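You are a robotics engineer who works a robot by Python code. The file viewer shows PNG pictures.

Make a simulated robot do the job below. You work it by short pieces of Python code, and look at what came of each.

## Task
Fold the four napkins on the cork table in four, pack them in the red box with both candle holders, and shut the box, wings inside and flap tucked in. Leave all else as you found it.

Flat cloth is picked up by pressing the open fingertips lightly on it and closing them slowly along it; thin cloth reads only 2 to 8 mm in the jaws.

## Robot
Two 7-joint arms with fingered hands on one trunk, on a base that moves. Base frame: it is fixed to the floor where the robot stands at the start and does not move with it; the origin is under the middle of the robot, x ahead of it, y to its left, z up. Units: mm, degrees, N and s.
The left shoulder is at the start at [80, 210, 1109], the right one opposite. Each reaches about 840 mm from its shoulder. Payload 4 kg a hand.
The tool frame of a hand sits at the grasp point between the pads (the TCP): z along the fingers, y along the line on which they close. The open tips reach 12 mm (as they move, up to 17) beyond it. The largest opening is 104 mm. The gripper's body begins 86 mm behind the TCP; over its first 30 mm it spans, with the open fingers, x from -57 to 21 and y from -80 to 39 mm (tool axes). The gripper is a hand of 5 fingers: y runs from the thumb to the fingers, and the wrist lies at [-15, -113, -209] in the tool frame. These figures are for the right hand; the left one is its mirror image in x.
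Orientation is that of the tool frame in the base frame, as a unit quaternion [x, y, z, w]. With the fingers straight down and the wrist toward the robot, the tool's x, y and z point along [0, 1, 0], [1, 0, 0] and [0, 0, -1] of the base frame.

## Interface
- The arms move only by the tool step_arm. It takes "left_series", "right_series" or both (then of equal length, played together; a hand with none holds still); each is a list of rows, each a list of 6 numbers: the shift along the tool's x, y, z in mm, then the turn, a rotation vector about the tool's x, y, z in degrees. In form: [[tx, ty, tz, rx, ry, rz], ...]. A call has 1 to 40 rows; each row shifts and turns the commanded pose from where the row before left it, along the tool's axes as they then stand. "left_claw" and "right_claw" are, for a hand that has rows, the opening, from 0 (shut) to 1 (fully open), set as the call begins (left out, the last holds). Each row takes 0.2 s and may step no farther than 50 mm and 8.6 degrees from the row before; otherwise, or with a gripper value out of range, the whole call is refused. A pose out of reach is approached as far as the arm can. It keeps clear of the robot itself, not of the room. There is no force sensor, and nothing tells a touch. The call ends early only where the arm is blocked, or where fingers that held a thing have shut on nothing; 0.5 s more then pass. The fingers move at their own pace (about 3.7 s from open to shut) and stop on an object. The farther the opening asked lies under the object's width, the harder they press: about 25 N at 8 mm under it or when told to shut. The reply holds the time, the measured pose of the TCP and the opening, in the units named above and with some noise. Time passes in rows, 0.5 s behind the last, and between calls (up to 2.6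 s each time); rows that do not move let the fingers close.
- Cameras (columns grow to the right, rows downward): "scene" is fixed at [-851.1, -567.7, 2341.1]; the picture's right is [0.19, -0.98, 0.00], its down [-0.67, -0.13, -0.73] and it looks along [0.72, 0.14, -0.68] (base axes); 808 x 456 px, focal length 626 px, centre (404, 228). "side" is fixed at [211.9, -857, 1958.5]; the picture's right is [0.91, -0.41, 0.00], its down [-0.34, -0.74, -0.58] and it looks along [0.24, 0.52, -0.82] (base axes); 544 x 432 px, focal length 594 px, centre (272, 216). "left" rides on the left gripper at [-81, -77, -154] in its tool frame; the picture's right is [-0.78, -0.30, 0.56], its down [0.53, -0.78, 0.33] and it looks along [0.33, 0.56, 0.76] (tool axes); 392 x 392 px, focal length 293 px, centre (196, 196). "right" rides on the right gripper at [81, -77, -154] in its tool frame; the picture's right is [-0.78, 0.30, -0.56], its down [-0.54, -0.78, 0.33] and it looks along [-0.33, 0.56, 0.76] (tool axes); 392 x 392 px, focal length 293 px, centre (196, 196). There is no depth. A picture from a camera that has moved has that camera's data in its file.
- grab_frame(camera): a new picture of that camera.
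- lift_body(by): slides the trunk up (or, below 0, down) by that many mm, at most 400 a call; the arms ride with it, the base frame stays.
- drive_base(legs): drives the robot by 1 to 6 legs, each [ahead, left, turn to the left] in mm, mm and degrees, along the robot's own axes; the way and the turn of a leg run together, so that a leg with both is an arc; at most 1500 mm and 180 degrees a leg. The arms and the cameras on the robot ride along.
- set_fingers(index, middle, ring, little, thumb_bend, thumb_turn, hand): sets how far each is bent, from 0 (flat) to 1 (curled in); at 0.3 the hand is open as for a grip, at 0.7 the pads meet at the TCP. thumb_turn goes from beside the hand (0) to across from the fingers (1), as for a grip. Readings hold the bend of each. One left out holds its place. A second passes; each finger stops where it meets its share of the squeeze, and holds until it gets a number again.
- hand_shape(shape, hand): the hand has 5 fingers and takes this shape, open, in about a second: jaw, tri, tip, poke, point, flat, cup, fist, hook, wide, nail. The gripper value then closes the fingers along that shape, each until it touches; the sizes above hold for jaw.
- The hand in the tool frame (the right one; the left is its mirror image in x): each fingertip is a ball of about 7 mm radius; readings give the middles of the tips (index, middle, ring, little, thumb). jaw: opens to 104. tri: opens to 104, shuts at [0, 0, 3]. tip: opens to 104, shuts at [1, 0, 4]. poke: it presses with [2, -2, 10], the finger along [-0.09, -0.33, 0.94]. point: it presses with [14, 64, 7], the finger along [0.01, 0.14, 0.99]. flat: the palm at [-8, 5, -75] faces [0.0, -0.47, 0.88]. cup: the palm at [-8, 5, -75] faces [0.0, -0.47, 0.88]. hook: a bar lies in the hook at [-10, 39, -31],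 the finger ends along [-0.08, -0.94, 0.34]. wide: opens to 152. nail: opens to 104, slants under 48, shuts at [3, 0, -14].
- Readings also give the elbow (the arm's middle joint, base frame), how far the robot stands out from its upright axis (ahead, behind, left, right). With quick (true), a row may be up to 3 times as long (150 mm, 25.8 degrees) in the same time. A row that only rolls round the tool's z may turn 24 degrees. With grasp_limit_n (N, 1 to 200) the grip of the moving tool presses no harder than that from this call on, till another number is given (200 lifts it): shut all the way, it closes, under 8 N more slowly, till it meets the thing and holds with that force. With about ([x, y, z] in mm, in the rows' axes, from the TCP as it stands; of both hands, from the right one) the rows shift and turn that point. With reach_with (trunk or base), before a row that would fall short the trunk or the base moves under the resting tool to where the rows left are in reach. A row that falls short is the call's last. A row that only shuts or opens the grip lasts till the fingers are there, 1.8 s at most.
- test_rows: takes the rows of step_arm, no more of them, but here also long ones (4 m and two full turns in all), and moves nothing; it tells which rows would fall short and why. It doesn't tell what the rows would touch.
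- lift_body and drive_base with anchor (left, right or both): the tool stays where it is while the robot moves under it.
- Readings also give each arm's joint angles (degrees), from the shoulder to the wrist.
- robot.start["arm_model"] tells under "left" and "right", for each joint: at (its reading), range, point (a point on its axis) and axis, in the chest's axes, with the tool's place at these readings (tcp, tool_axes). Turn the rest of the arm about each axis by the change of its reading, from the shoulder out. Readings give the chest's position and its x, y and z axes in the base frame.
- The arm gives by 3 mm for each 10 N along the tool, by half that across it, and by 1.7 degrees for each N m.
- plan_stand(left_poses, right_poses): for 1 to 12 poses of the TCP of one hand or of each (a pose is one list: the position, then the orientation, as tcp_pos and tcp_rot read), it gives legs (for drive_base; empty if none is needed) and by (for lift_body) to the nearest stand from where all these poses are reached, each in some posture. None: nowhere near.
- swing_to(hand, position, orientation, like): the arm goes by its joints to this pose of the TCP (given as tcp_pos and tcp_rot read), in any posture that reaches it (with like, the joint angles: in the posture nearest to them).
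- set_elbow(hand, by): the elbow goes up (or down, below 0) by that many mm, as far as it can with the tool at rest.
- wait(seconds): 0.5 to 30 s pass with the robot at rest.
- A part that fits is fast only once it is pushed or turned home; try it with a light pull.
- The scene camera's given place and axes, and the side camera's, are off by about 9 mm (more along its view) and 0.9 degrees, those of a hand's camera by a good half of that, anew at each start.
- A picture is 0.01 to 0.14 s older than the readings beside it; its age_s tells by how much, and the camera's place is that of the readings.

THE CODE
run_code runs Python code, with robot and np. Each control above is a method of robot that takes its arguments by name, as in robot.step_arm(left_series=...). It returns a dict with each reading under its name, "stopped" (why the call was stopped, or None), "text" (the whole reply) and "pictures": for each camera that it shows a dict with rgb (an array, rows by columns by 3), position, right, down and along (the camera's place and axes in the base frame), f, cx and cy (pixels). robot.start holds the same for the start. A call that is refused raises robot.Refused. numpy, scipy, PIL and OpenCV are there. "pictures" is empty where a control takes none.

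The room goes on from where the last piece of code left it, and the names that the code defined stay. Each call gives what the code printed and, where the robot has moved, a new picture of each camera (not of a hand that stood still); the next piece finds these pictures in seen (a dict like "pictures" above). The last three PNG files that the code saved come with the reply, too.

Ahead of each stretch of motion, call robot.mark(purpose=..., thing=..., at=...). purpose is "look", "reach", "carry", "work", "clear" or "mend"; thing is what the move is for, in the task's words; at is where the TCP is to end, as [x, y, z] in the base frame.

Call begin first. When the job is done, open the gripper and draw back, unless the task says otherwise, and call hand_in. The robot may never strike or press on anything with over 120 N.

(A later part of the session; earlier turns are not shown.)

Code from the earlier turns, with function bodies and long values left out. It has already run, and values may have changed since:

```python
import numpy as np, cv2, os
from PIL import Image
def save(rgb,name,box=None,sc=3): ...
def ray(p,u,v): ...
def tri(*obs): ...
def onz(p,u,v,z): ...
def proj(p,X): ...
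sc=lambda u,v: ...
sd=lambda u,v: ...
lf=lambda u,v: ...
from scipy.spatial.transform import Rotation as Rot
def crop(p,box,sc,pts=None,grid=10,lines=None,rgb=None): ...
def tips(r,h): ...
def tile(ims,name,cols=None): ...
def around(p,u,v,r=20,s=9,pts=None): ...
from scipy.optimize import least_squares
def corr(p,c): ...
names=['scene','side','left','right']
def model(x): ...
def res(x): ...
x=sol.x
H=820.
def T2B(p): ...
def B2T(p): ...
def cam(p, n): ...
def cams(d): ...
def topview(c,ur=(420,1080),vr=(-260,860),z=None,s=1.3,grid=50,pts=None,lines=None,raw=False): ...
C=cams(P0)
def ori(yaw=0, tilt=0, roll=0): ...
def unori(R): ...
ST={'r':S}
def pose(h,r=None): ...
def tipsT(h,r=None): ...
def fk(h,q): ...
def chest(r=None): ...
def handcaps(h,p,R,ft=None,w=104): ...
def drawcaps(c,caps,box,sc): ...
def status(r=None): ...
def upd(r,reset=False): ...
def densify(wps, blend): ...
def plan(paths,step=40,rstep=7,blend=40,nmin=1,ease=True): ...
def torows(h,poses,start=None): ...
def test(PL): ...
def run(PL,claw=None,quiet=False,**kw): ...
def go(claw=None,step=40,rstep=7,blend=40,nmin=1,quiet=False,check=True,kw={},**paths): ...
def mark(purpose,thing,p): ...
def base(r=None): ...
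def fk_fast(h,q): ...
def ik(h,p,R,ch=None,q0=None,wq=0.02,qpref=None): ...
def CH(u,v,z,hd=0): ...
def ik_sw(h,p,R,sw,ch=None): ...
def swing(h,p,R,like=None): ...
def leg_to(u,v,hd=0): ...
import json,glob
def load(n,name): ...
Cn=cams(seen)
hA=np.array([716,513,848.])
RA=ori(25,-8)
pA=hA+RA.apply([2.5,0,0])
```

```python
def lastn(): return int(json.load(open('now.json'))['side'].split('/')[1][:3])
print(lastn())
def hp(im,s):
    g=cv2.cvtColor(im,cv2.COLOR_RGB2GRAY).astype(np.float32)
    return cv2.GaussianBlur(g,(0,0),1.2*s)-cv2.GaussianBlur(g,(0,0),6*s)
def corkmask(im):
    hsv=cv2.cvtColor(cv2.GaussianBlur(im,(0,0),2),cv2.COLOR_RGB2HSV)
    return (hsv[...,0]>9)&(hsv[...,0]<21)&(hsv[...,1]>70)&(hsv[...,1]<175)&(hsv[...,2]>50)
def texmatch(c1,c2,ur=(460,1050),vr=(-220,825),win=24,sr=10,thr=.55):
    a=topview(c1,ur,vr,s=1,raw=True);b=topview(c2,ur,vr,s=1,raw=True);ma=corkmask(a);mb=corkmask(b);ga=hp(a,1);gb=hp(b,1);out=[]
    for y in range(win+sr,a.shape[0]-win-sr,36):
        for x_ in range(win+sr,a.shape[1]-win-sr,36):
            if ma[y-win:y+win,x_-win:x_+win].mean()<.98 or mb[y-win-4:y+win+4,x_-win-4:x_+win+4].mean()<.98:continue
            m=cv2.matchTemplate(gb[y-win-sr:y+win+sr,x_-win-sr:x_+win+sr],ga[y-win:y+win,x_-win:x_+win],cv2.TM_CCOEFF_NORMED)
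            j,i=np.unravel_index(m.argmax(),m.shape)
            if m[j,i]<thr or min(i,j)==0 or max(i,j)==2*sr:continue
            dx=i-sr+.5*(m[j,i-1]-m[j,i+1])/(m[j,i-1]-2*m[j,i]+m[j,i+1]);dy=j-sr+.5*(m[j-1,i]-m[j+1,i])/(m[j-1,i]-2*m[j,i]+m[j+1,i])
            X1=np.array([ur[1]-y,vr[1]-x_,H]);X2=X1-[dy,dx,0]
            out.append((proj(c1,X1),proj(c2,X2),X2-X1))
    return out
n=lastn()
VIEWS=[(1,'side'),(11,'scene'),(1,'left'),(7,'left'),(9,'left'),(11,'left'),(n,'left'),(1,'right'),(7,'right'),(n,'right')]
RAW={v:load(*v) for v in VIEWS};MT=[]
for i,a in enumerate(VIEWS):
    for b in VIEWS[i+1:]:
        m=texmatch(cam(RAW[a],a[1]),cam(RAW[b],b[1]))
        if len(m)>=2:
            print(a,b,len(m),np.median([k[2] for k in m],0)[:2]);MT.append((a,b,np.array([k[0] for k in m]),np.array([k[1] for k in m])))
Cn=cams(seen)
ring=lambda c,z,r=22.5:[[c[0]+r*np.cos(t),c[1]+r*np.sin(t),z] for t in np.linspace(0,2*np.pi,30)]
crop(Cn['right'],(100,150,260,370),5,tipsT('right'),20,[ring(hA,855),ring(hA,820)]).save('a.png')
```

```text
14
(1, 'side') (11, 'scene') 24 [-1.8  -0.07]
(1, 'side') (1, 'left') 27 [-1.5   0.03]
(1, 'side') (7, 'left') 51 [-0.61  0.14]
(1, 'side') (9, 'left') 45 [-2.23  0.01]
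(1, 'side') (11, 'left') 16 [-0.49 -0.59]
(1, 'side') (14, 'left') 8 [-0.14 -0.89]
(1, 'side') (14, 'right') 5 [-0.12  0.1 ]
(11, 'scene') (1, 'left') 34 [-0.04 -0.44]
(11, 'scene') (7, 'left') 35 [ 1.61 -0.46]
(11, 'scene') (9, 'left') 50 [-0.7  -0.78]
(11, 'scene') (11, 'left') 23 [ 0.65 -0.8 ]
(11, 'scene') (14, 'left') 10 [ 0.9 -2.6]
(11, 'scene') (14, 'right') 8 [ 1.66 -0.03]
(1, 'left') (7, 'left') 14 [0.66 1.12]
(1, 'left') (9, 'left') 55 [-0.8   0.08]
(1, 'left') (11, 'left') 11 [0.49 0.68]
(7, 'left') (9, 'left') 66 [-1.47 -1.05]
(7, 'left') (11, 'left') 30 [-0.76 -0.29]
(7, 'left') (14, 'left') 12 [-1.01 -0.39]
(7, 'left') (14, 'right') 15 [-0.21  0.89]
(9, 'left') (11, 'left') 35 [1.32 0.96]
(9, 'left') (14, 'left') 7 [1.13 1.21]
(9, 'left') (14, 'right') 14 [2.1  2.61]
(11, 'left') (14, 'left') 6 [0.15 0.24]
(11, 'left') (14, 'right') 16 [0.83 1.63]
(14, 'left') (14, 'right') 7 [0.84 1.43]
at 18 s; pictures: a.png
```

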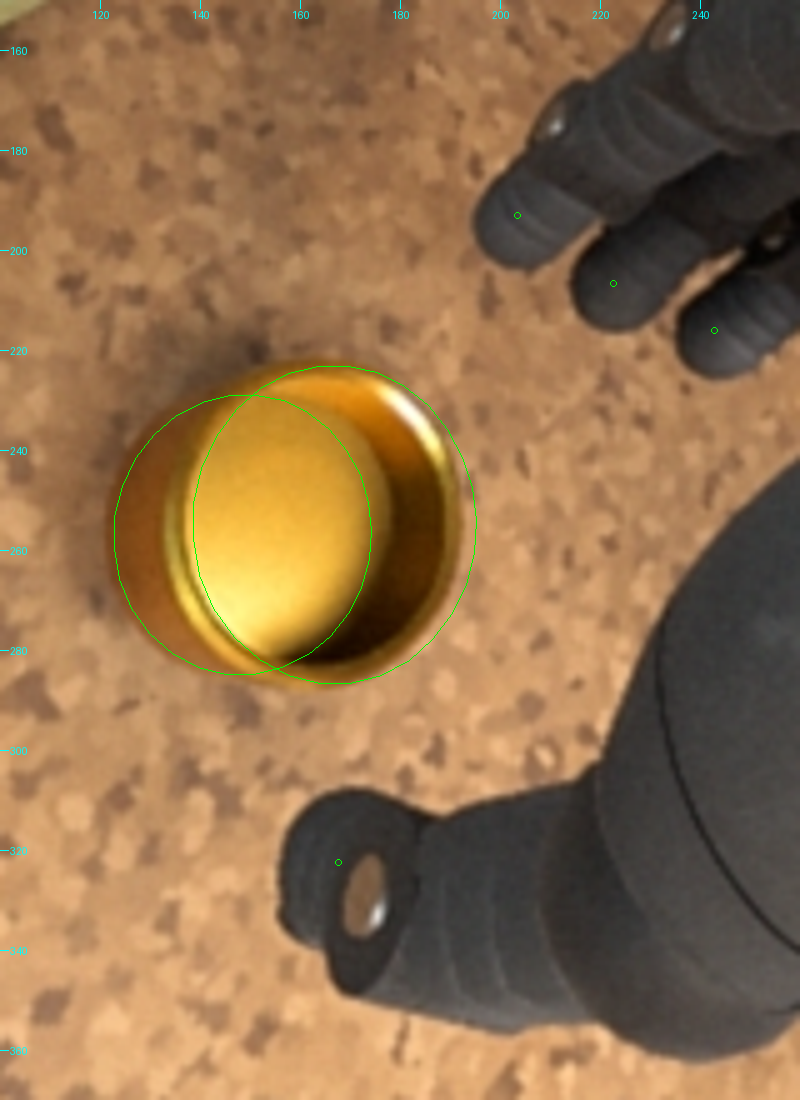

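```python
def onzv(p,uv,z):
    d=np.array(p['along'])+np.outer((uv[:,0]-p['cx'])/p['f'],p['right'])+np.outer((uv[:,1]-p['cy'])/p['f'],p['down'])
    return p['position']+d*((z-p['position'][2])/d[:,2])[:,None]
def res2(y):
    xx=y[:45];r=list(res(xx));cs={}
    for k,v in enumerate(VIEWS):
        i=names.index(v[1]);c=corr(RAW[v],xx[6*i:6*i+6]);c['position']=c['position']+y[45+3*k:48+3*k]*(i>=2);cs[v]=c
    for a,b,p1,p2 in MT:
        d=(onzv(cs[a],p1,xx[24])-onzv(cs[b],p2,xx[24]))[:,:2]/(1.0*np.sqrt(max(1,len(p1)/10)));r+=list(d.ravel())
    r+=list(y[45:]/.7)
    return np.array(r)
s2=least_squares(res2,np.r_[x,np.zeros(3*len(VIEWS))],loss='soft_l1');y=s2.x
print(y[:24].reshape(4,6));print(y[24:36]);print(np.sqrt(np.diag(np.linalg.inv(s2.jac.T@s2.jac)))[24])
CAL={n:y[6*i:6*i+6].copy() for i,n in enumerate(names)};H=float(y[24])
hA=np.array([716,514.3,H+21]);pA=hA+RA.apply([2.5,0,0])
go(right=[(pA,RA)],step=25,quiet=True)
def grip(claw,rows=1,**kw):
    r=upd(robot.step_arm(**{h+'_series':[[0]*6]*rows for h in claw},**{h+'_claw':float(c) for h,c in claw.items()},**kw))
    status();print({h:r[h+'_fingertips'] for h in claw});return r
r=grip({'right':0},grasp_limit_n=10)
```

```text
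[[-4.51  5.9   6.01 -0.16 -0.67 -0.19]
 [10.27 -3.57  7.29 -0.34  0.05 -0.  ]
 [-1.45 -1.79 -0.19 -0.22 -0.19  0.09]
 [-2.05 -0.31 13.88 -0.64 -0.07  0.07]]
[ 819.28  -23.79  450.74 1054.35 -227.53  831.27  -23.89  499.45  702.78 -200.66   77.91  119.78]
0.9252172443638255
TEST: every row is in reach
t=21.2 stopped=None base [202. 346.] hd 0.1 chest z 1209
  left [ 569.2  788.7 1010.2] [-14.7  10.1  -0.3] w 103.7 err [-0.8 -1.3  0.2] elb [251. 743. 974.] q [ 96  41 -42 109  72 -97 -31]
  right [713.1 516.6 841.1] [25.1 -8.  -0.3] w 40.1 err [-1.9  0.   0.8] elb [ 545.  182. 1070.] q [-14  63 -75  57  38 -67  48]
{'right': [[6.2, 26.4, 4.7], [-11.7, 27.8, 3.8], [-26.9, 22.6, -0.1], [-43.2, 23.9, -12.5], [-0.1, -28.9, 3.4]]}
at 21 s; pictures: scene, right, side
```

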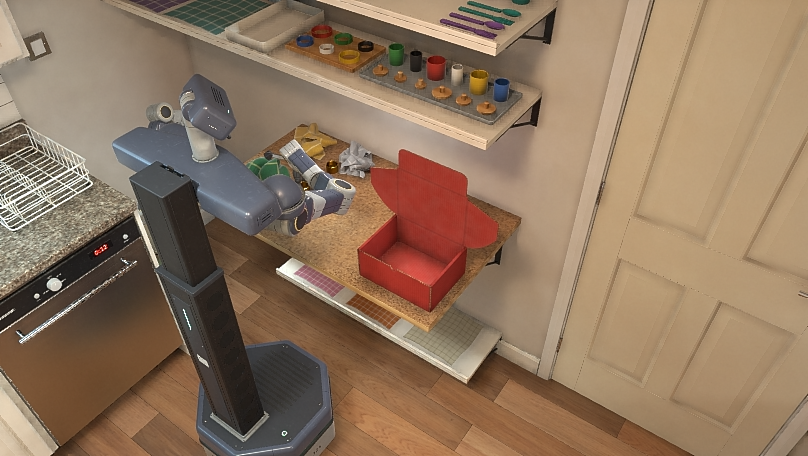

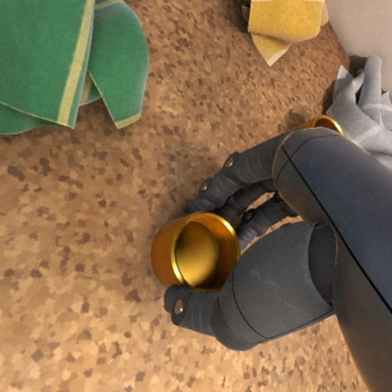

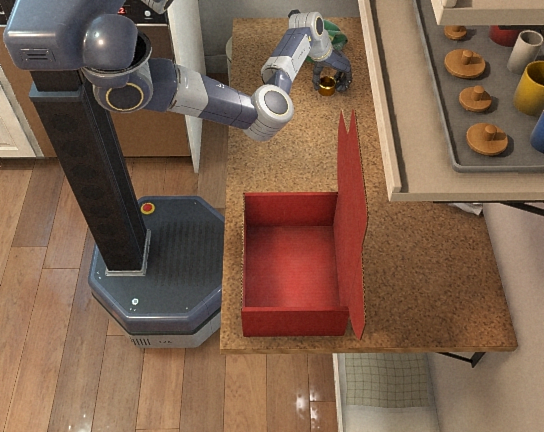

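```python
Rb=ori(0,-8);pb=np.array([563,35.5,H+3+22])
mark('carry','candle holder',pb)
go(right=[(pA+[-5,-15,70],RA),((600,200,985),ori(8,-8)),((563,35.5,990),Rb),((563,35.5,925),Rb)],blend=50)
Cn=cams(seen)
BOXL=[[[499.5,77,939],[703,77,939],[703,-201,939],[499.5,-201,939],[499.5,77,939]],[[503,67,822],[700,67,822],[700,-191,822],[503,-191,822],[503,67,822]]]
tile([drawcaps(Cn['side'],handcaps('right',*pose('right'),np.array(ST['r']['right_fingertips'])),(200,130,360,300),4),crop(Cn['side'],(200,130,360,300),4)],'a.png')
```

```text
TEST: every row is in reach
t=25.3 stopped=None base [202. 346.] hd 0.1 chest z 1209
  left [ 569.1  788.1 1011.3] [-14.7  10.1  -0.2] w 103.7 err [-0.9 -1.9  1.3] elb [251. 744. 975.] q [ 96  42 -42 108  72 -97 -31]
  right [561.5  34.7 926.4] [ 0.1 -8.  -0. ] w 39.7 err [-1.5 -0.8  1.4] elb [ 231.  -76. 1005.] q [ 98  47 -85 126  47 -89  16]
at 25 s; pictures: scene, right, side, a.png
```

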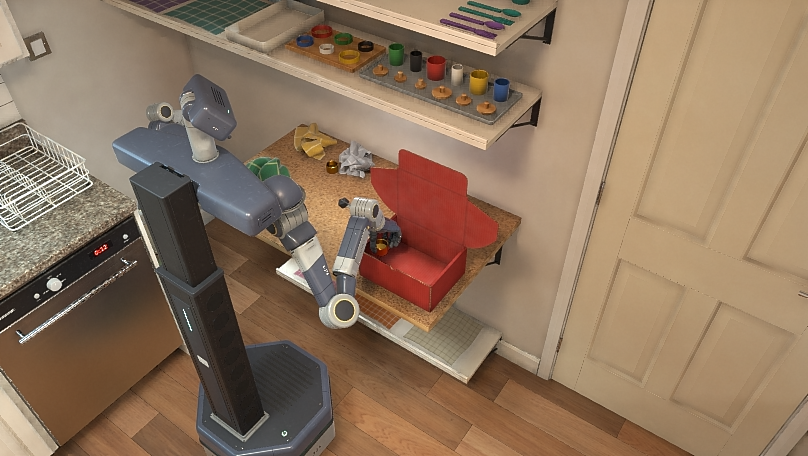

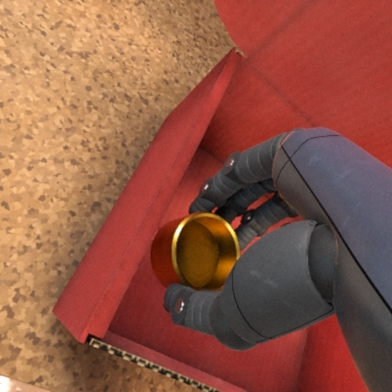

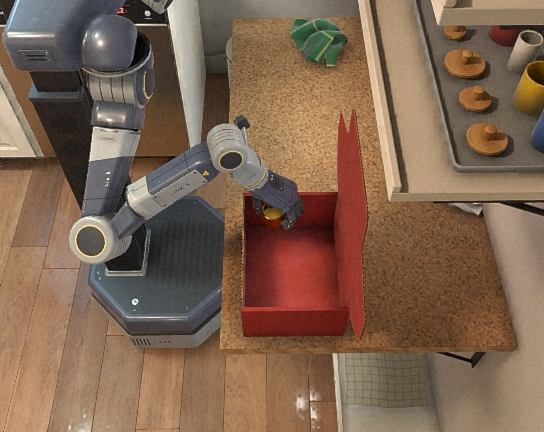

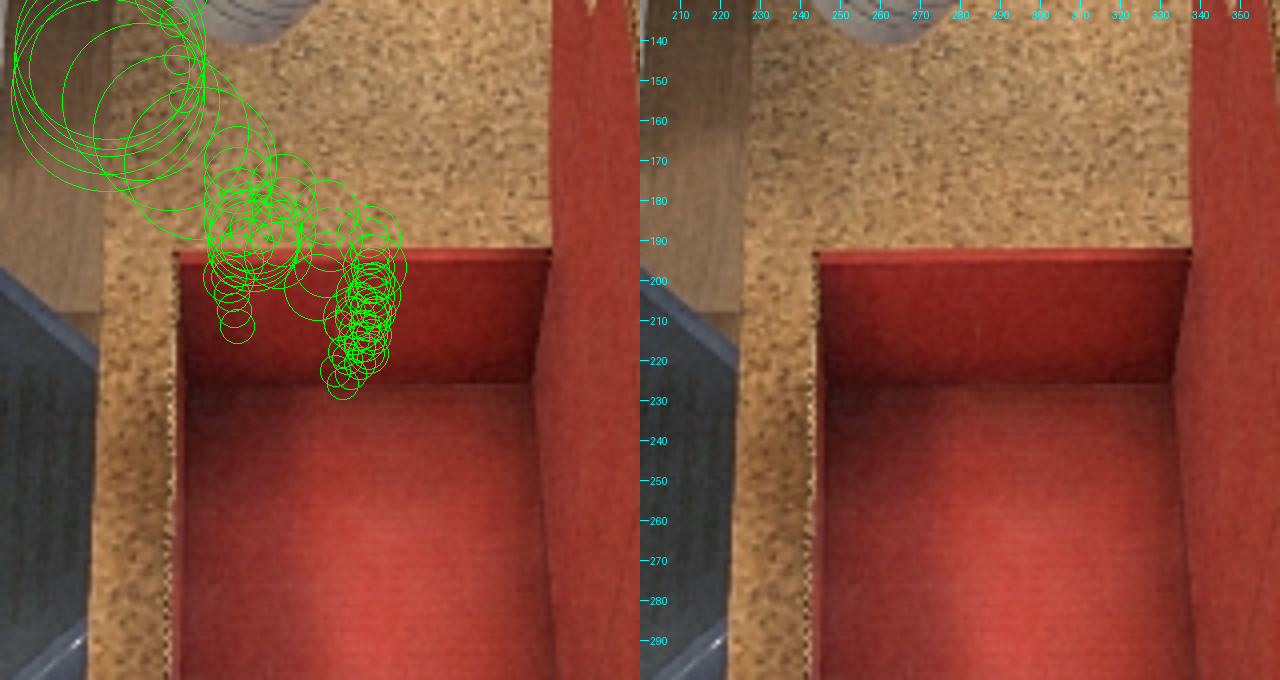

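```python
def now(names_=('scene','side','left','right')):
    return {n:cam(robot.grab_frame(camera=n)['pictures'][n],n) for n in names_}
go(right=[(pb+[1,0,-1],Rb)],step=25)
r=grip({'right':0.57})
hB=np.array([878,509.5,H+22]);RB=ori(38,10);pB=hB+RB.apply([2.5,0,0])
mark('reach','candle holder',pB)
go(right=[((564,35.5,985),Rb),((620,230,990),ori(15,0)),(pB+[-30,-30,80],RB),(pB+[0,0,45],RB)],blend=45)
Cn=now(['right','side'])
tile([crop(Cn['right'],(60,100,300,370),4,tipsT('right'),20,[ring(hB,849,23.5),ring(hB,H,23.5)]),crop(Cn['side'],(230,170,360,300),6)],'a.png')
```

```text
TEST: every row is in reach
t=26.8 stopped=None base [202. 346.] hd 0.1 chest z 1209
  left [ 569.1  788.2 1011.3] [-14.7  10.1  -0.2] w 103.7 err [-0.9 -1.8  1.3] elb [252. 744. 975.] q [ 96  42 -42 108  72 -97 -31]
  right [562.1  34.9 844.1] [ 0.1 -8.  -0. ] w 39.3 err [-1.9 -0.6  0.8] elb [ 197.  -77. 1018.] q [ 107   49 -108  119   38  -69   17]
t=28.6 stopped=None base [202. 346.] hd 0.1 chest z 1209
  left [ 569.2  788.1 1011.2] [-14.7  10.1  -0.2] w 103.7 err [-0.8 -1.9  1.2] elb [252. 744. 975.] q [ 96  42 -42 108  72 -97 -31]
  right [562.7  35.3 844.2] [ 0.3 -8.   0. ] w 60.1 err [-1.3 -0.2  0.9] elb [ 198.  -78. 1017.] q [ 106   49 -108  119   38  -69   17]
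{'right': [[6.5, 36.3, 3.3], [-10.9, 37.2, 3.8], [-27.0, 37.5, -1.0], [-42.8, 38.7, -12.7], [0.6, -37.6, 1.6]]}
TEST: every row is in reach
t=33.8 stopped=None base [202. 346.] hd 0.1 chest z 1210
  left [ 569.1  788.9 1011. ] [-14.7  10.1  -0.3] w 103.7 err [-0.9 -1.1  1. ] elb [250. 743. 975.] q [ 96  41 -42 109  72 -97 -32]
  right [875.5 510.9 887.6] [37.7  9.9 -0.3] w 60.1 err [-1.  -0.6  1.3] elb [ 560.  190. 1107.] q [-14  71 -72  30  58 -36   9]
at 34 s; pictures: scene, right, side, a.png
```

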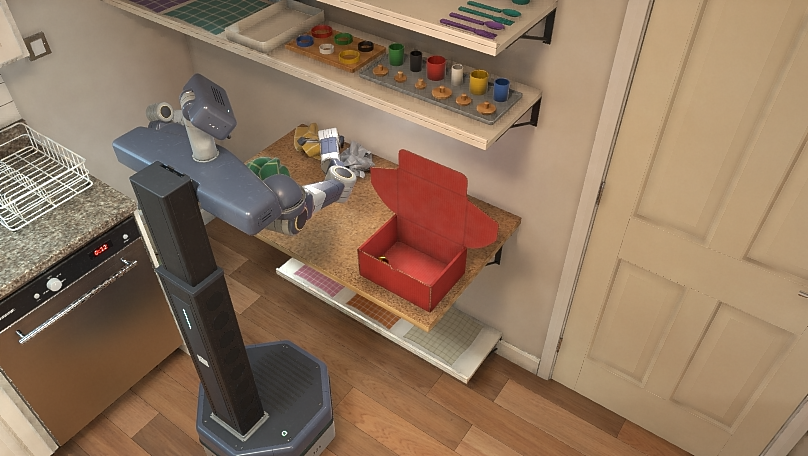

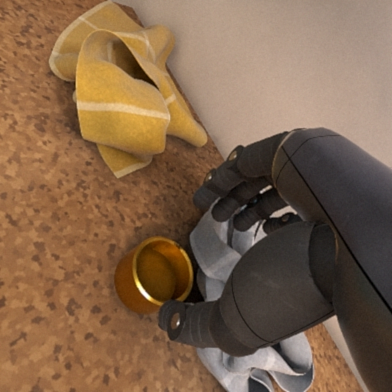

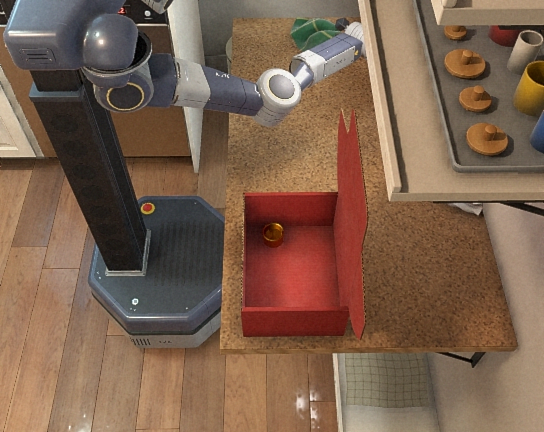

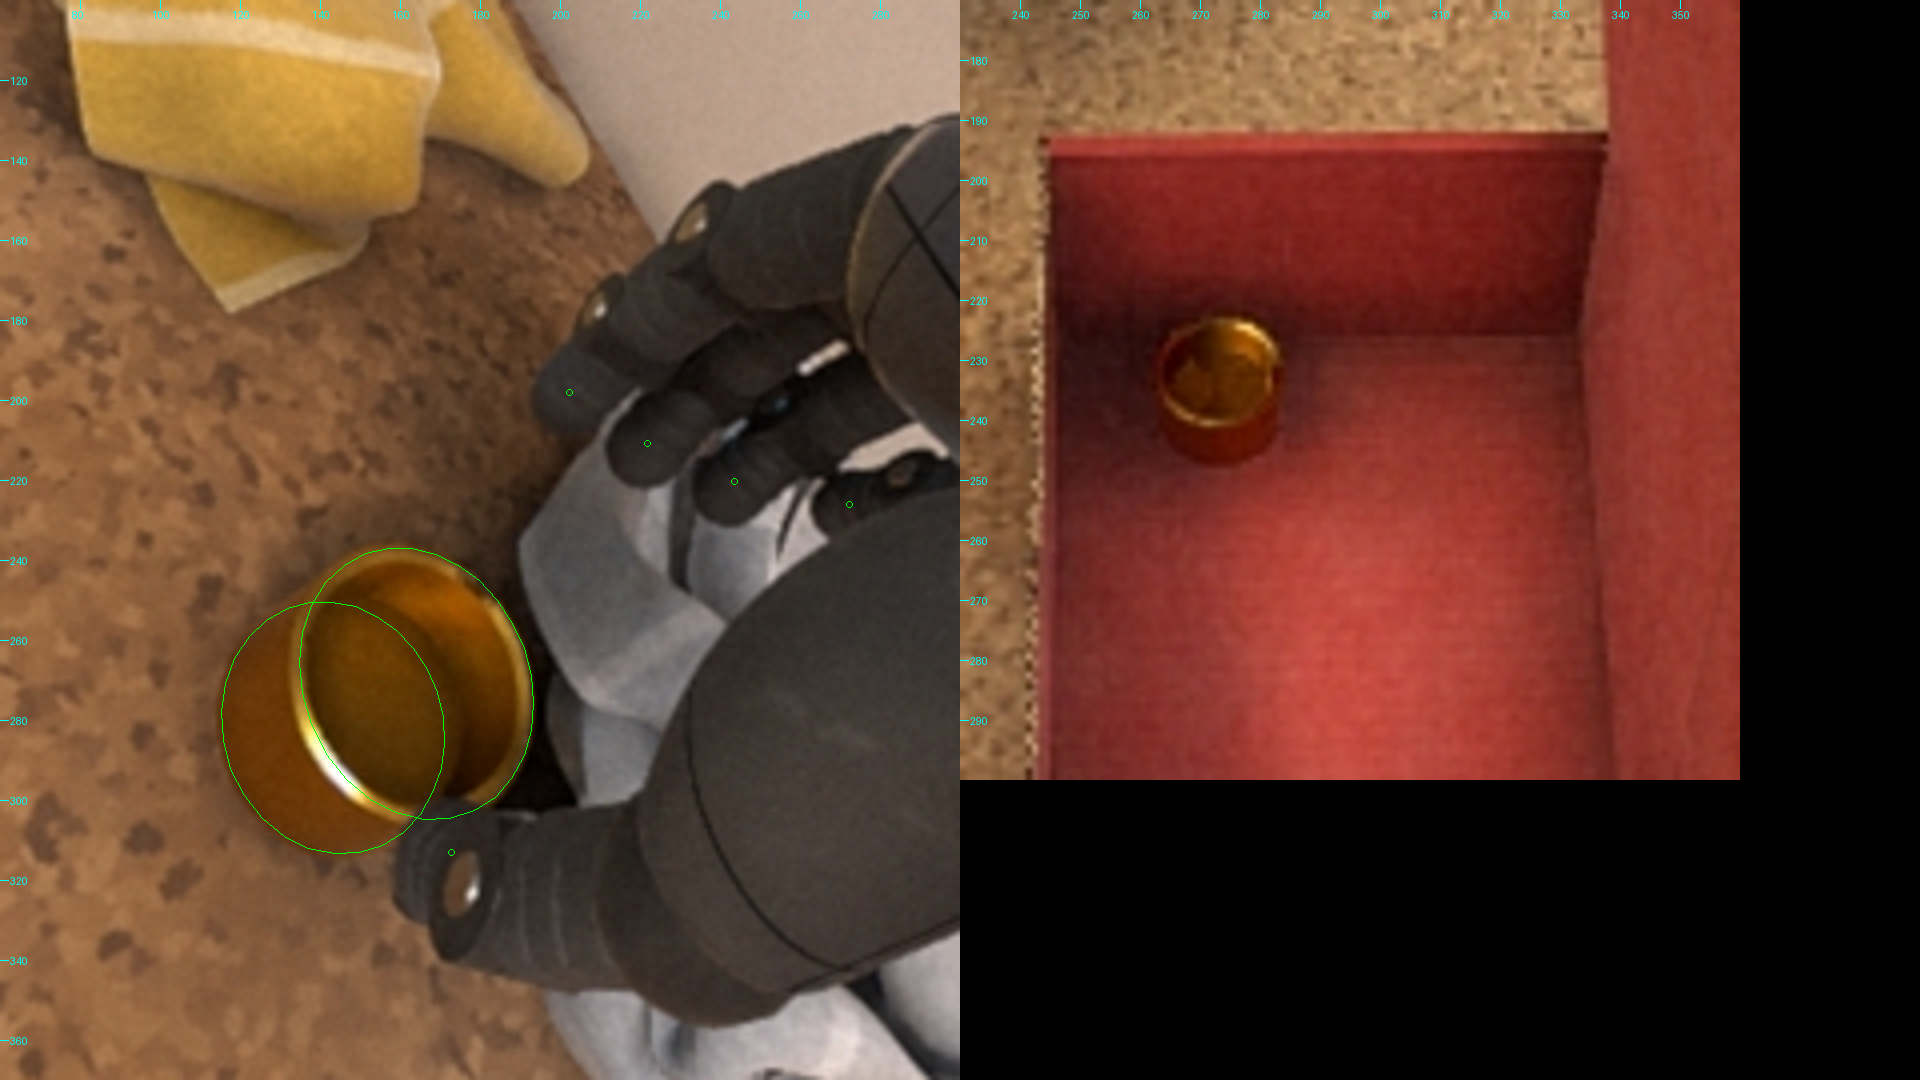

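```python
print([onz(Cn['right'],190,237,z) for z in (830,845,860)])
RB=ori(56,10);hB=np.array([877.5,510.5,H+22]);pB=hB+RB.apply([2.5,0,0])
go(right=[(pB+[0,0,22],RB),(pB,RB)],step=25,rstep=6,blend=10,quiet=True)
r=grip({'right':0},grasp_limit_n=10)
```

```text
[array([930.4, 522. , 830. ]), array([916.2, 521.3, 845. ]), array([902.1, 520.7, 860. ])]
TEST: every row is in reach
t=37.0 stopped=None base [202. 346.] hd 0.1 chest z 1210
  left [ 569.1  789.  1010.8] [-14.7  10.1  -0.3] w 103.7 err [-0.9 -1.   0.8] elb [250. 743. 975.] q [ 96  41 -42 109  72 -97 -32]
  right [873.9 511.3 842. ] [56.  10.  -0.3] w 40.5 err [-1.5 -0.6  0.7] elb [ 545.  239. 1104.] q [-24  72 -51   2  88 -36 -54]
{'right': [[6.5, 28.3, 3.6], [-11.3, 28.5, 4.5], [-27.5, 21.0, 0.6], [-42.1, 22.9, -11.9], [0.0, -29.7, 2.4]]}
at 37 s; pictures: scene, right, side
```

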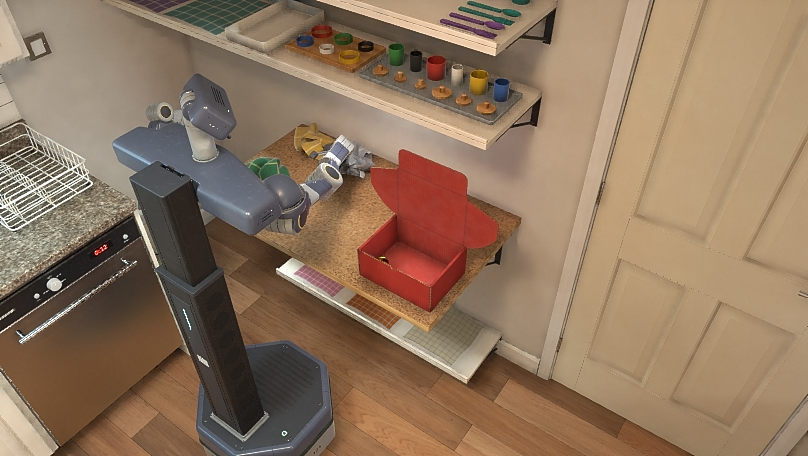

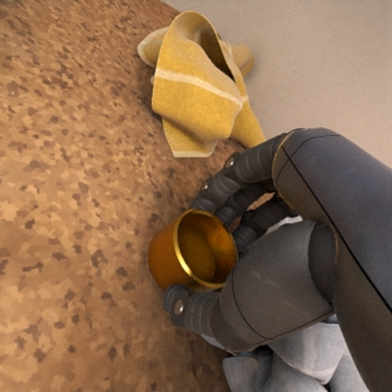

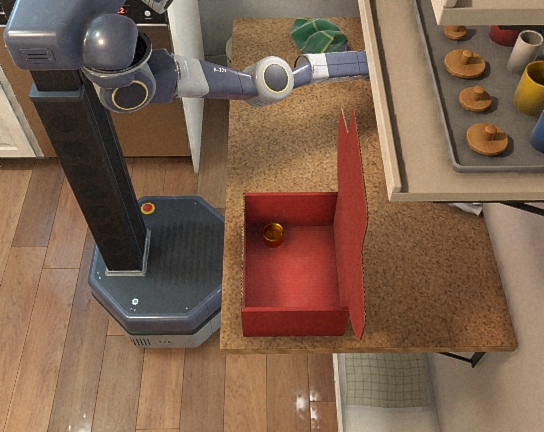

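```python
Rb=ori(0,10);pb=np.array([638,35.5,H+3+22])
mark('carry','candle holder',pb)
go(right=[(pB+[-25,-8,45],ori(50,10)),((610,220,985),ori(12,10)),((630,35.5,995),Rb),((636,35.5,915),Rb),(pb,Rb)],blend=45,step=[35,40,40,35,22])
Cn=now(['right','side'])
tile([crop(Cn['right'],(0,0,392,392),2.5),crop(Cn['side'],(230,140,360,270),6)],'a.png')
```

```text
TEST: every row is in reach
t=42.7 stopped=None base [202. 346.] hd 0.1 chest z 1209
  left [ 569.3  788.1 1011.2] [-14.7  10.1  -0.2] w 103.7 err [-0.7 -1.9  1.2] elb [251. 744. 975.] q [ 96  42 -42 108  72 -97 -31]
  right [636.7  35.4 845.3] [ 0.1 10.2 -0.2] w 39.9 err [-1.3 -0.1  1. ] elb [ 205.  -84. 1021.] q [ 105   50 -113  114   26  -45   25]
at 43 s; pictures: scene, right, side, a.png
```

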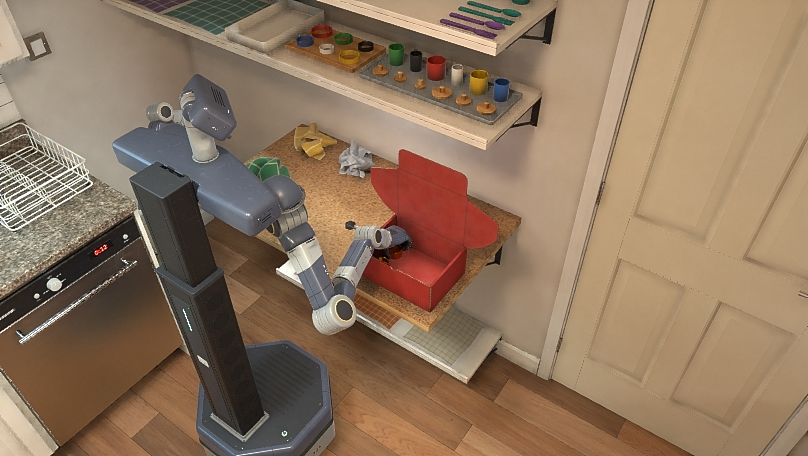

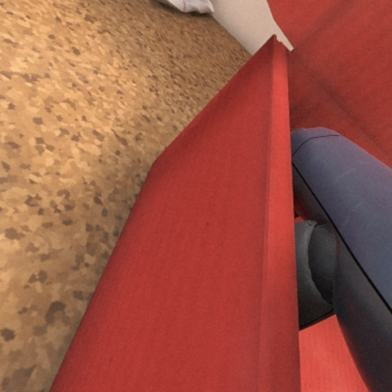

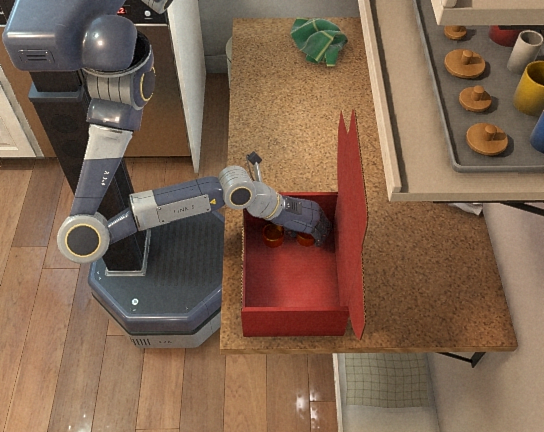

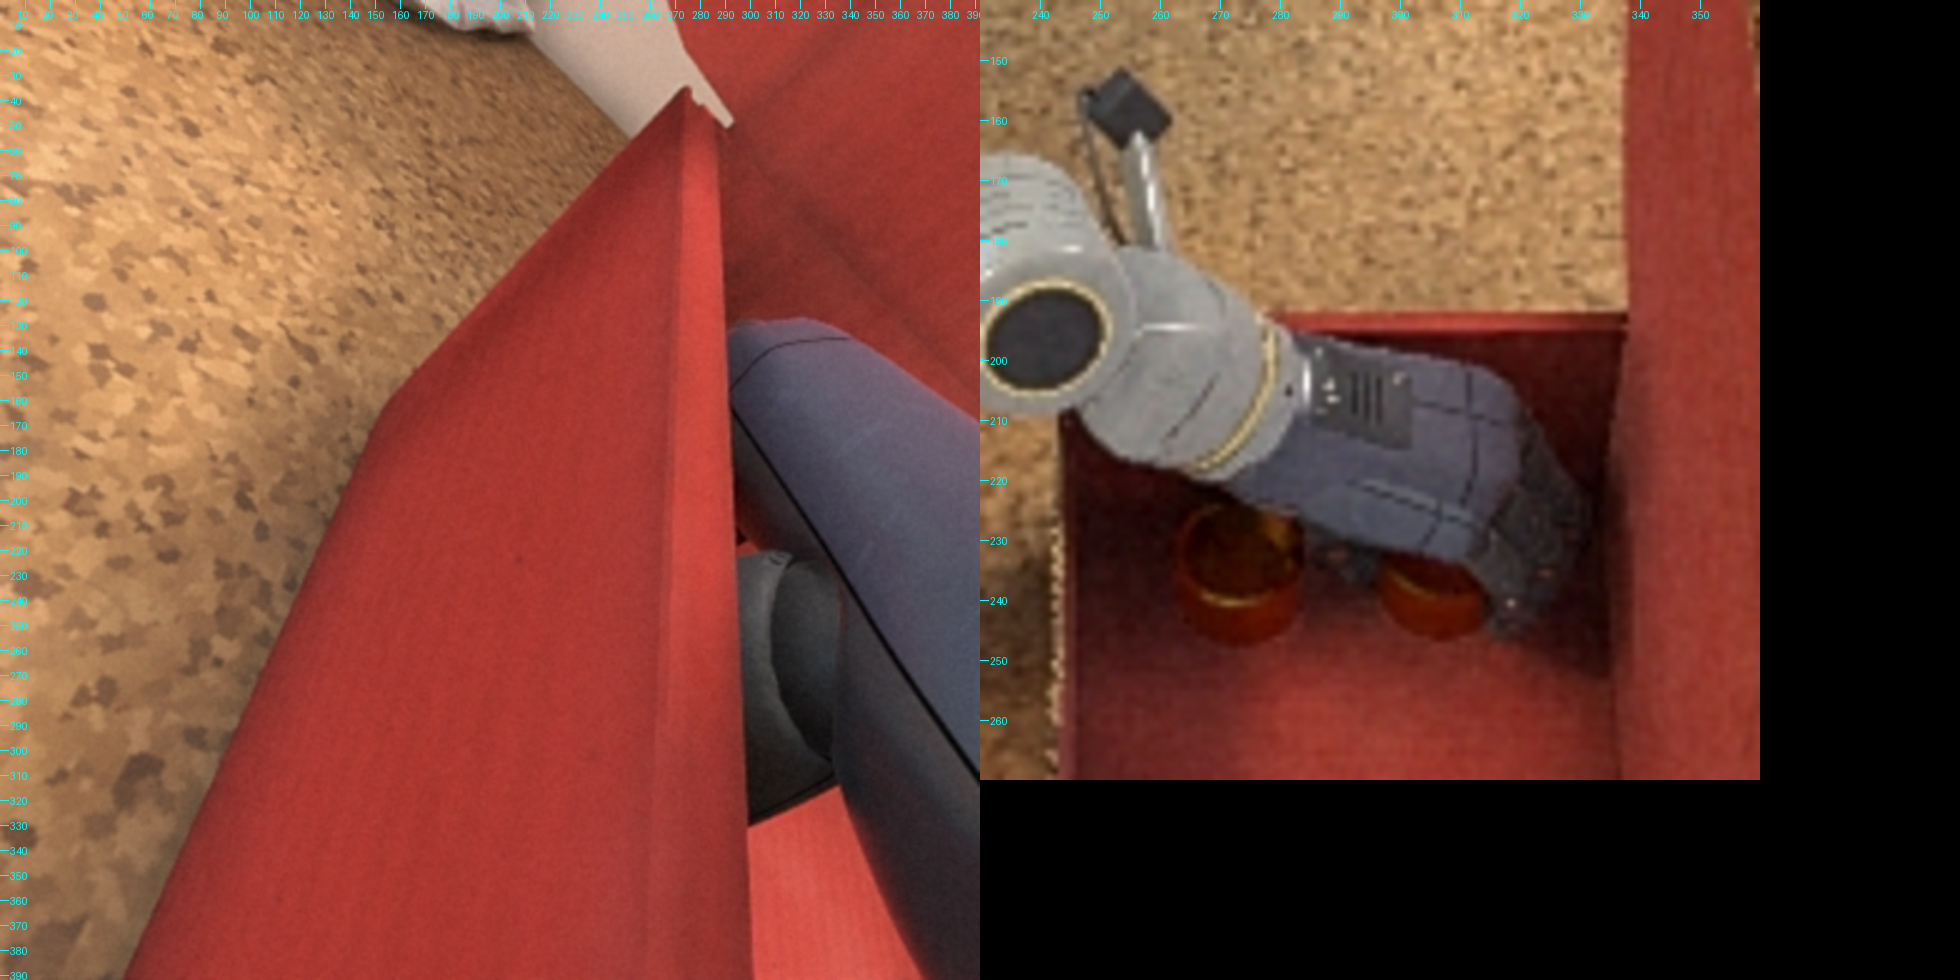

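```python
print(sorted(set(f[:3] for f in os.listdir('pics'))))
G1=cam(load(14,'left'),'left');G2=cam(load(14,'right'),'right');G3=cam(load(11,'left'),'left');G4=cam(load(15,'right'),'right')
G5=now(['side'])['side']
tile([crop(G1,(220,105,370,290),5.5),crop(G2,(0,0,150,185),5.5)],'a.png')
ur=(590,830);vr=(580,860)
tile([topview(c,ur,vr,s=2.8) for c in (G1,G5,G3,G2)],'b.png',2)
crop(G4,(0,0,200,185),5).save('c.png')
```

```text
['000', '001', '003', '007', '009', '011', '014', '018', '021', '027', '028', '029', '033', '036', '037', '038']
Traceback (most recent call last):
  File "code24", line 3, in <module>
    G1=cam(load(14,'left'),'left');G2=cam(load(14,'right'),'right');G3=cam(load(11,'left'),'left');G4=cam(load(15,'right'),'right')
                                                                                                          ~~~~^^^^^^^^^^^^
  File "code16", line 4, in load
    j=json.load(open('pics/%03d_%s.json'%(n,name)));j={k:(np.array(v) if isinstance(v,list) else v) for k,v in j.items()}
                ~~~~^^^^^^^^^^^^^^^^^^^^^^^^^^^^^^
FileNotFoundError: [Errno 2] No such file or directory: 'pics/015_right.json'
at 43 s; pictures: none, as the robot has not moved
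```

```python
G1=cam(load(14,'left'),'left');G2=cam(load(14,'right'),'right');G3=cam(load(11,'left'),'left');G4=cam(load(18,'right'),'right')
G5=now(['side'])['side']
tile([crop(G1,(220,105,370,290),5.5),crop(G2,(0,0,150,185),5.5)],'a.png')
ur=(590,830);vr=(580,860)
tile([topview(c,ur,vr,s=2.8) for c in (G1,G5,G3,G2)],'b.png',2)
crop(G4,(0,0,200,185),5).save('c.png')
```

```text
at 43 s; pictures: a.png, b.png, c.png
```

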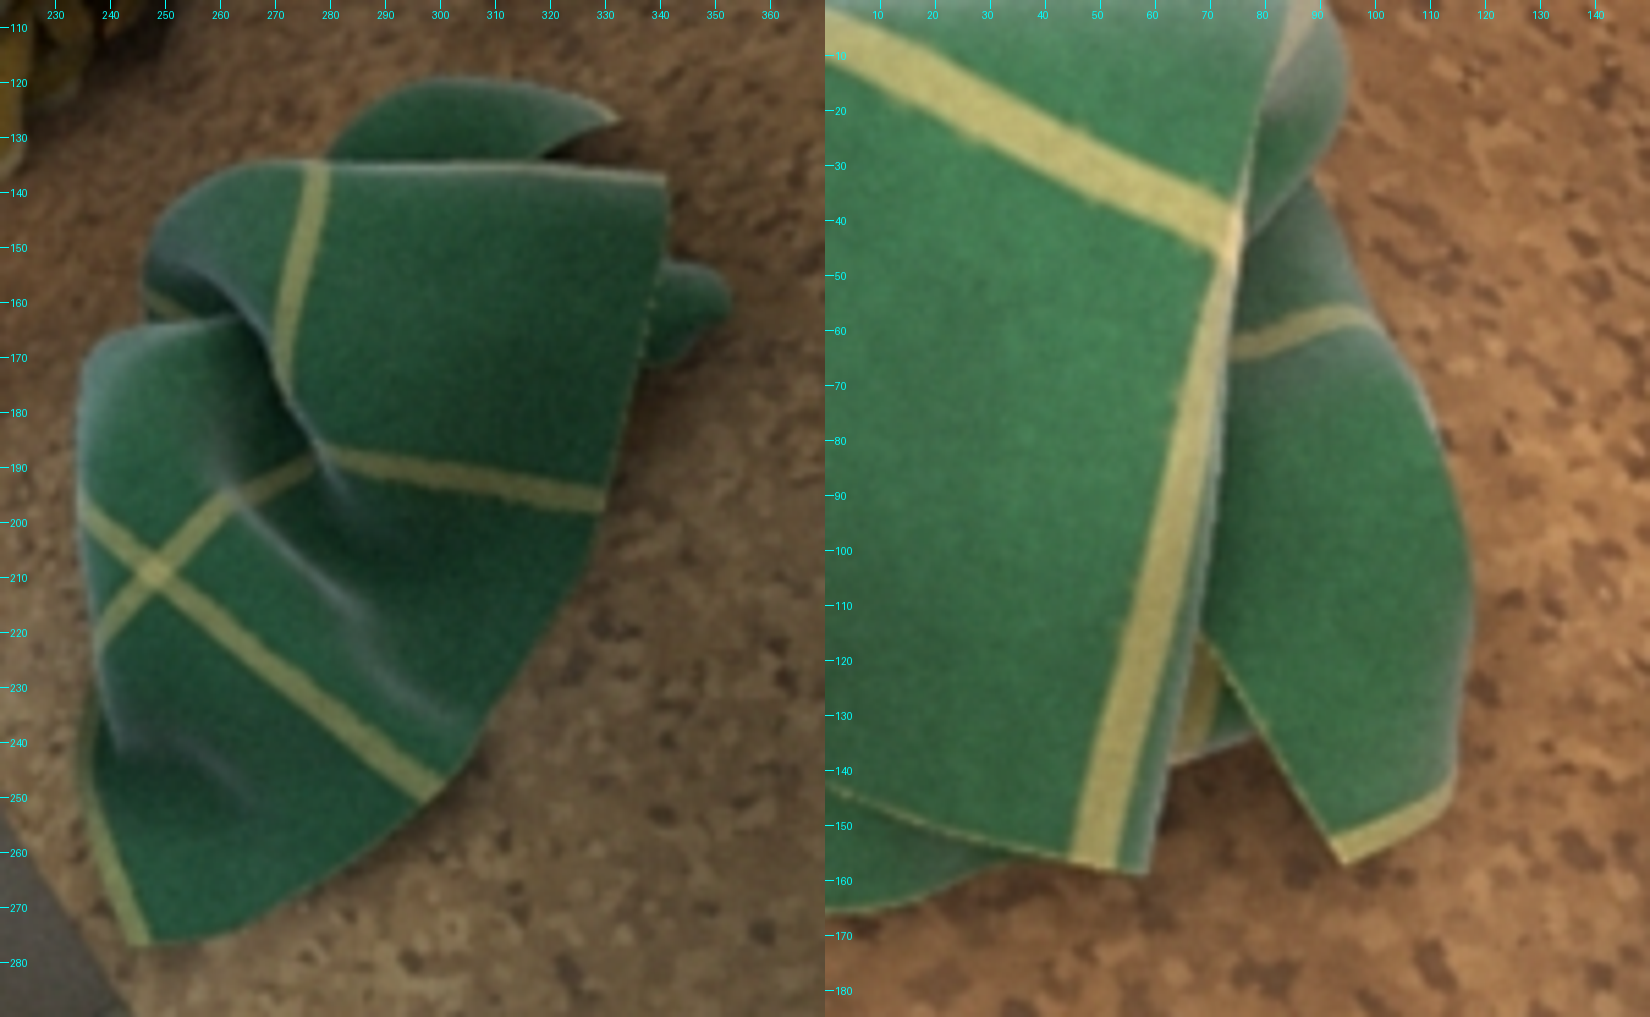

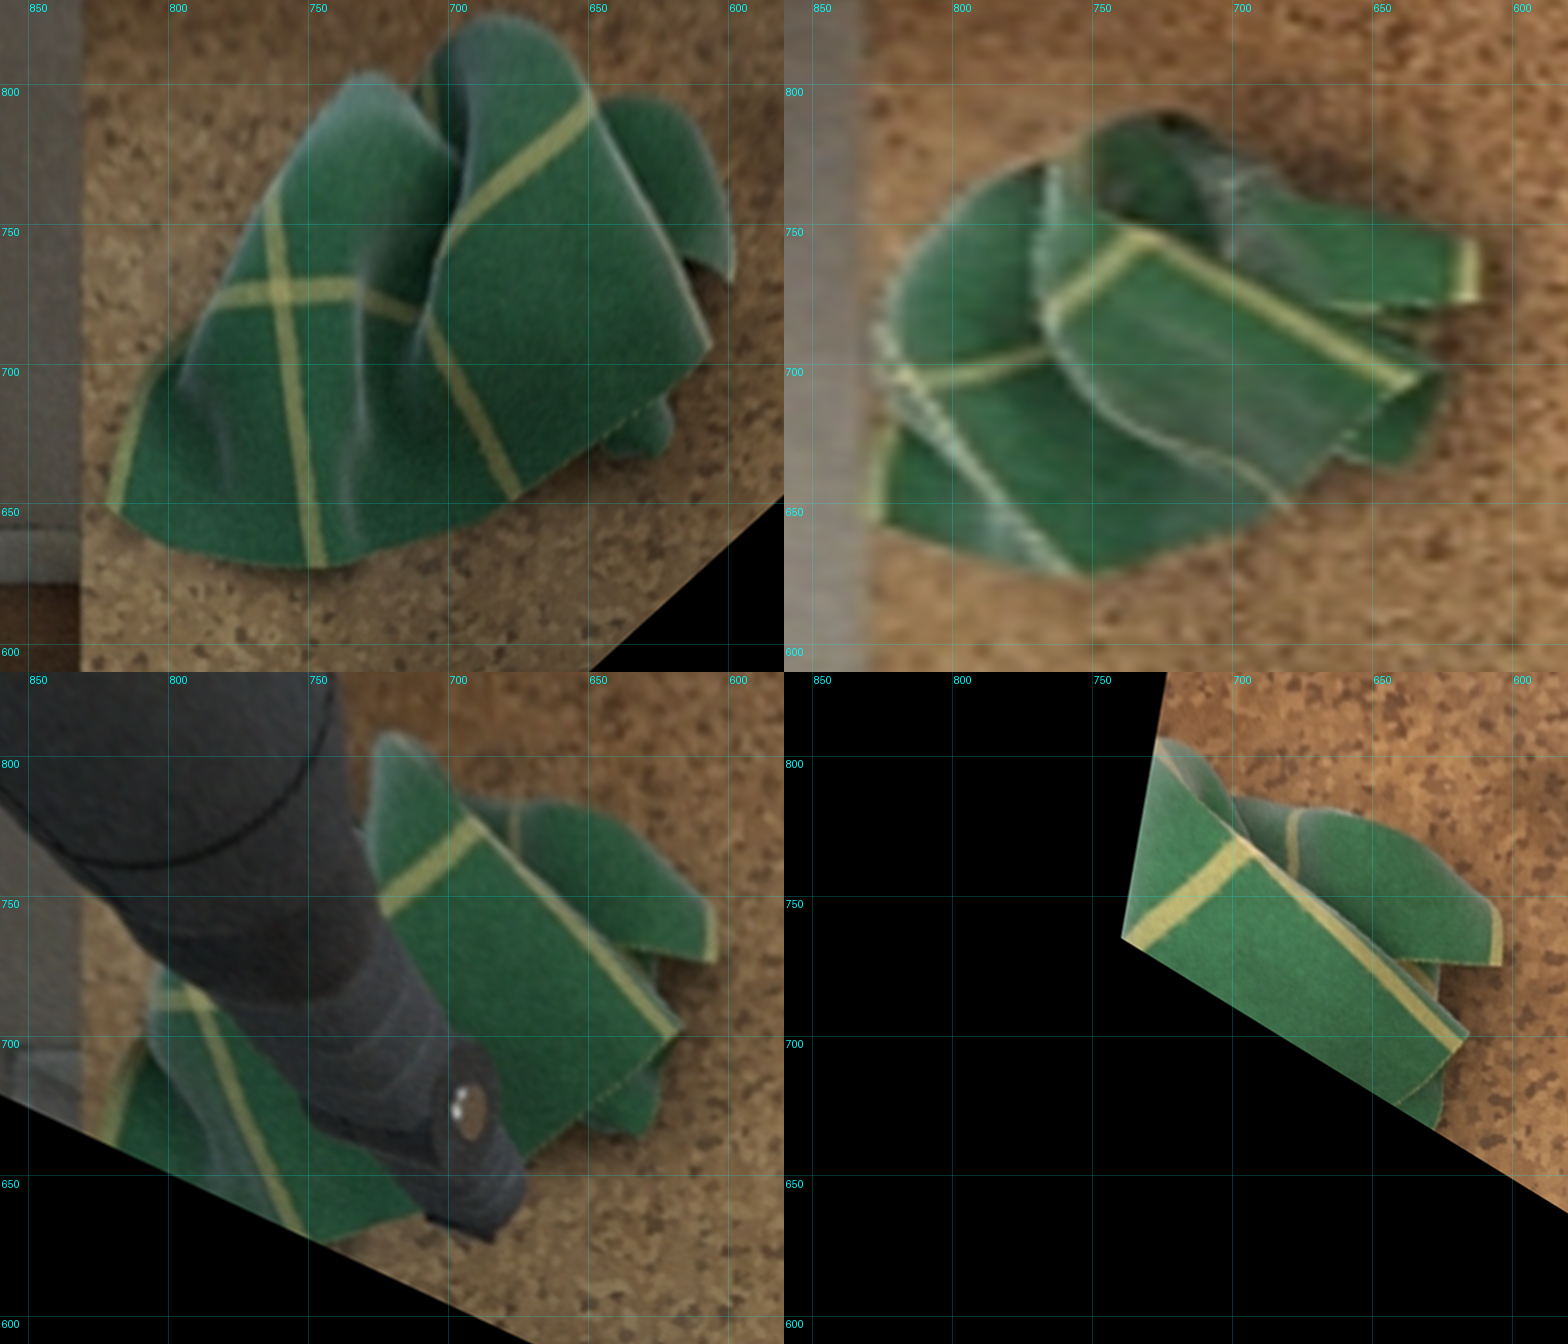

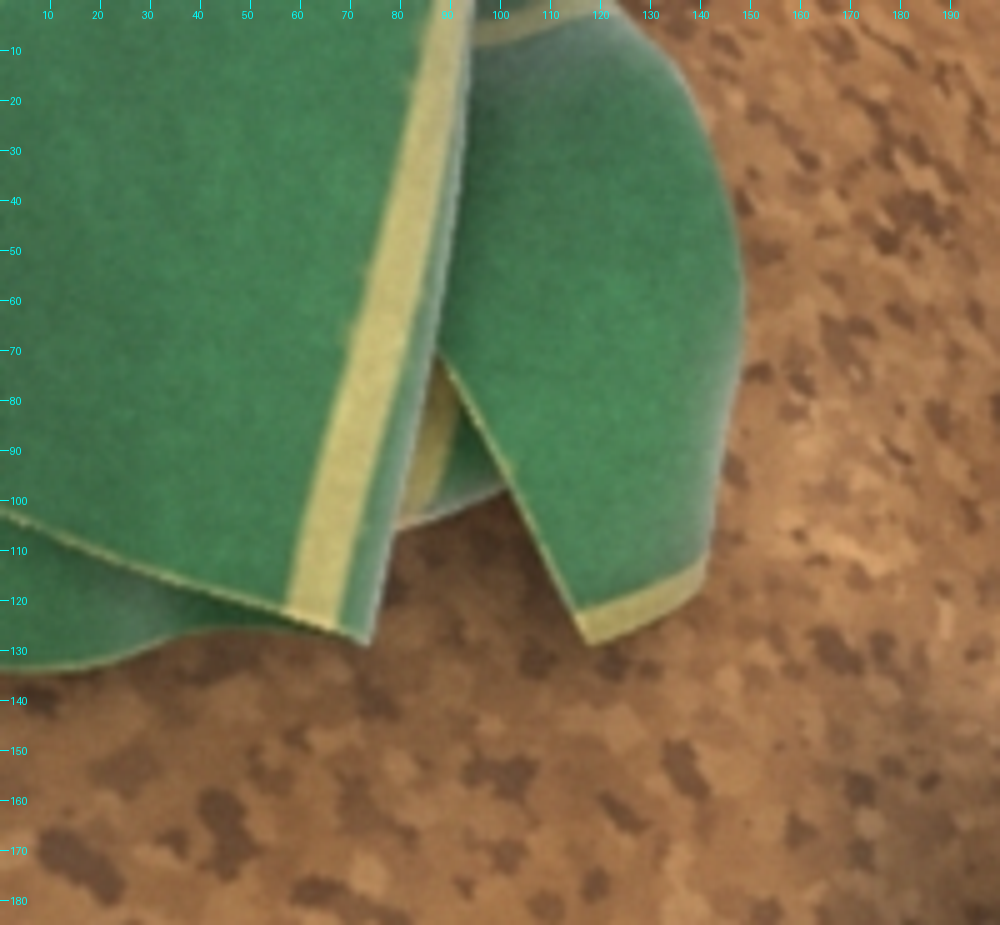

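```python
def tv(c,u,v,z=None):
    # a point picked in a top view -> (camera, px, py)
    q=proj(c,[u,v,H if z is None else z]);return (c,q[0],q[1])
f1=lambda x_,y_:tv(G1,830-y_/2.8,860-x_/2.8)
f5=lambda x_,y_:tv(G5,830-y_/2.8,860-(x_-784)/2.8)
f3=lambda x_,y_:tv(G3,830-(y_-672)/2.8,860-x_/2.8)
f2=lambda x_,y_:tv(G2,830-(y_-672)/2.8,860-(x_-784)/2.8)
print('C1',tri(f1(106,511),f5(868,520)))
print('P1',tri(f1(318,567),f5(1075,574),f3(300,1240)))
print('P2',tri(f1(513,497),f5(1285,505)))
print('P3',tri(f5(1410,380),f3(672,1033),f2(1457,1046)))
print('X',tri(f1(280,295),f5(905,378),f3(198,998)))
print('X2',tri(f1(590,98),f5(1148,237),f3(475,822),f2(1248,845)))
print('C2',tri(f1(733,285),f5(1478,302),f3(717,962),f2(1502,966)))
```

```text
C1 (array([643.5, 820.4, 826.3]), [0.2, 0.2])
P1 (array([624.2, 746.8, 827. ]), [0.9, 0.4, 1.0])
P2 (array([649.8, 677.3, 822.8]), [0.5, 0.5])
P3 (array([691.8, 615.1, 837.4]), [0.2, 0.2, 0.2])
X (array([689. , 756.9, 863.5]), [0.7, 0.7, 0.4])
X2 (array([736.9, 663.6, 873.8]), [0.9, 1.5, 0.9, 0.2])
C2 (array([721.1, 601.9, 828.2]), [0.3, 0.3, 0.1, 0.5])
at 43 s; pictures: none, as the robot has not moved
```

```python
mark('clear','candle holder',(600,200,1000))
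r=grip({'right':0.55})
go(right=[((632,35.5,975),ori(0,10)),((610,200,1010),ori(15,15))],blend=40,quiet=True)
mark('reach','green napkin',(655,802,831))
r=upd(robot.drive_base(legs=[leg_to(85,375)]),True)
r=upd(robot.lift_body(by=70),True);status()
```

```text
t=43.9 stopped=None base [202. 346.] hd 0.1 chest z 1209
  left [ 569.2  788.1 1011.2] [-14.7  10.1  -0.2] w 103.7 err [-0.8 -1.9  1.2] elb [251. 744. 975.] q [ 96  42 -42 108  72 -97 -31]
  right [636.5  35.4 845.6] [ 0.1 10.2 -0.2] w 56.9 err [-1.5 -0.1  1.3] elb [ 205.  -84. 1021.] q [ 105   50 -113  114   26  -45   25]
{'right': [[6.5, 36.3, 3.5], [-12.5, 35.7, 4.5], [-26.7, 37.0, -0.8], [-42.0, 37.7, -12.3], [0.2, -36.4, 3.3]]}
TEST: every row is in reach
t=49.9 stopped=None base [ 86. 374.] hd -0.3 chest z 1279
  left [ 453.5  815.8 1080.5] [-15.   10.2  -0.3] w 103.7 err [0. 0. 0.] elb [ 135.  772. 1045.] q [ 96  42 -42 108  72 -97 -32]
  right [ 490.6  227.1 1080.1] [14.8 15.  -0.1] w 57.3 err [0. 0. 0.] elb [ 236.  -90. 1138.] q [ 70  62 -89 139  32 -76  48]
at 50 s; pictures: scene, right, left, side
```

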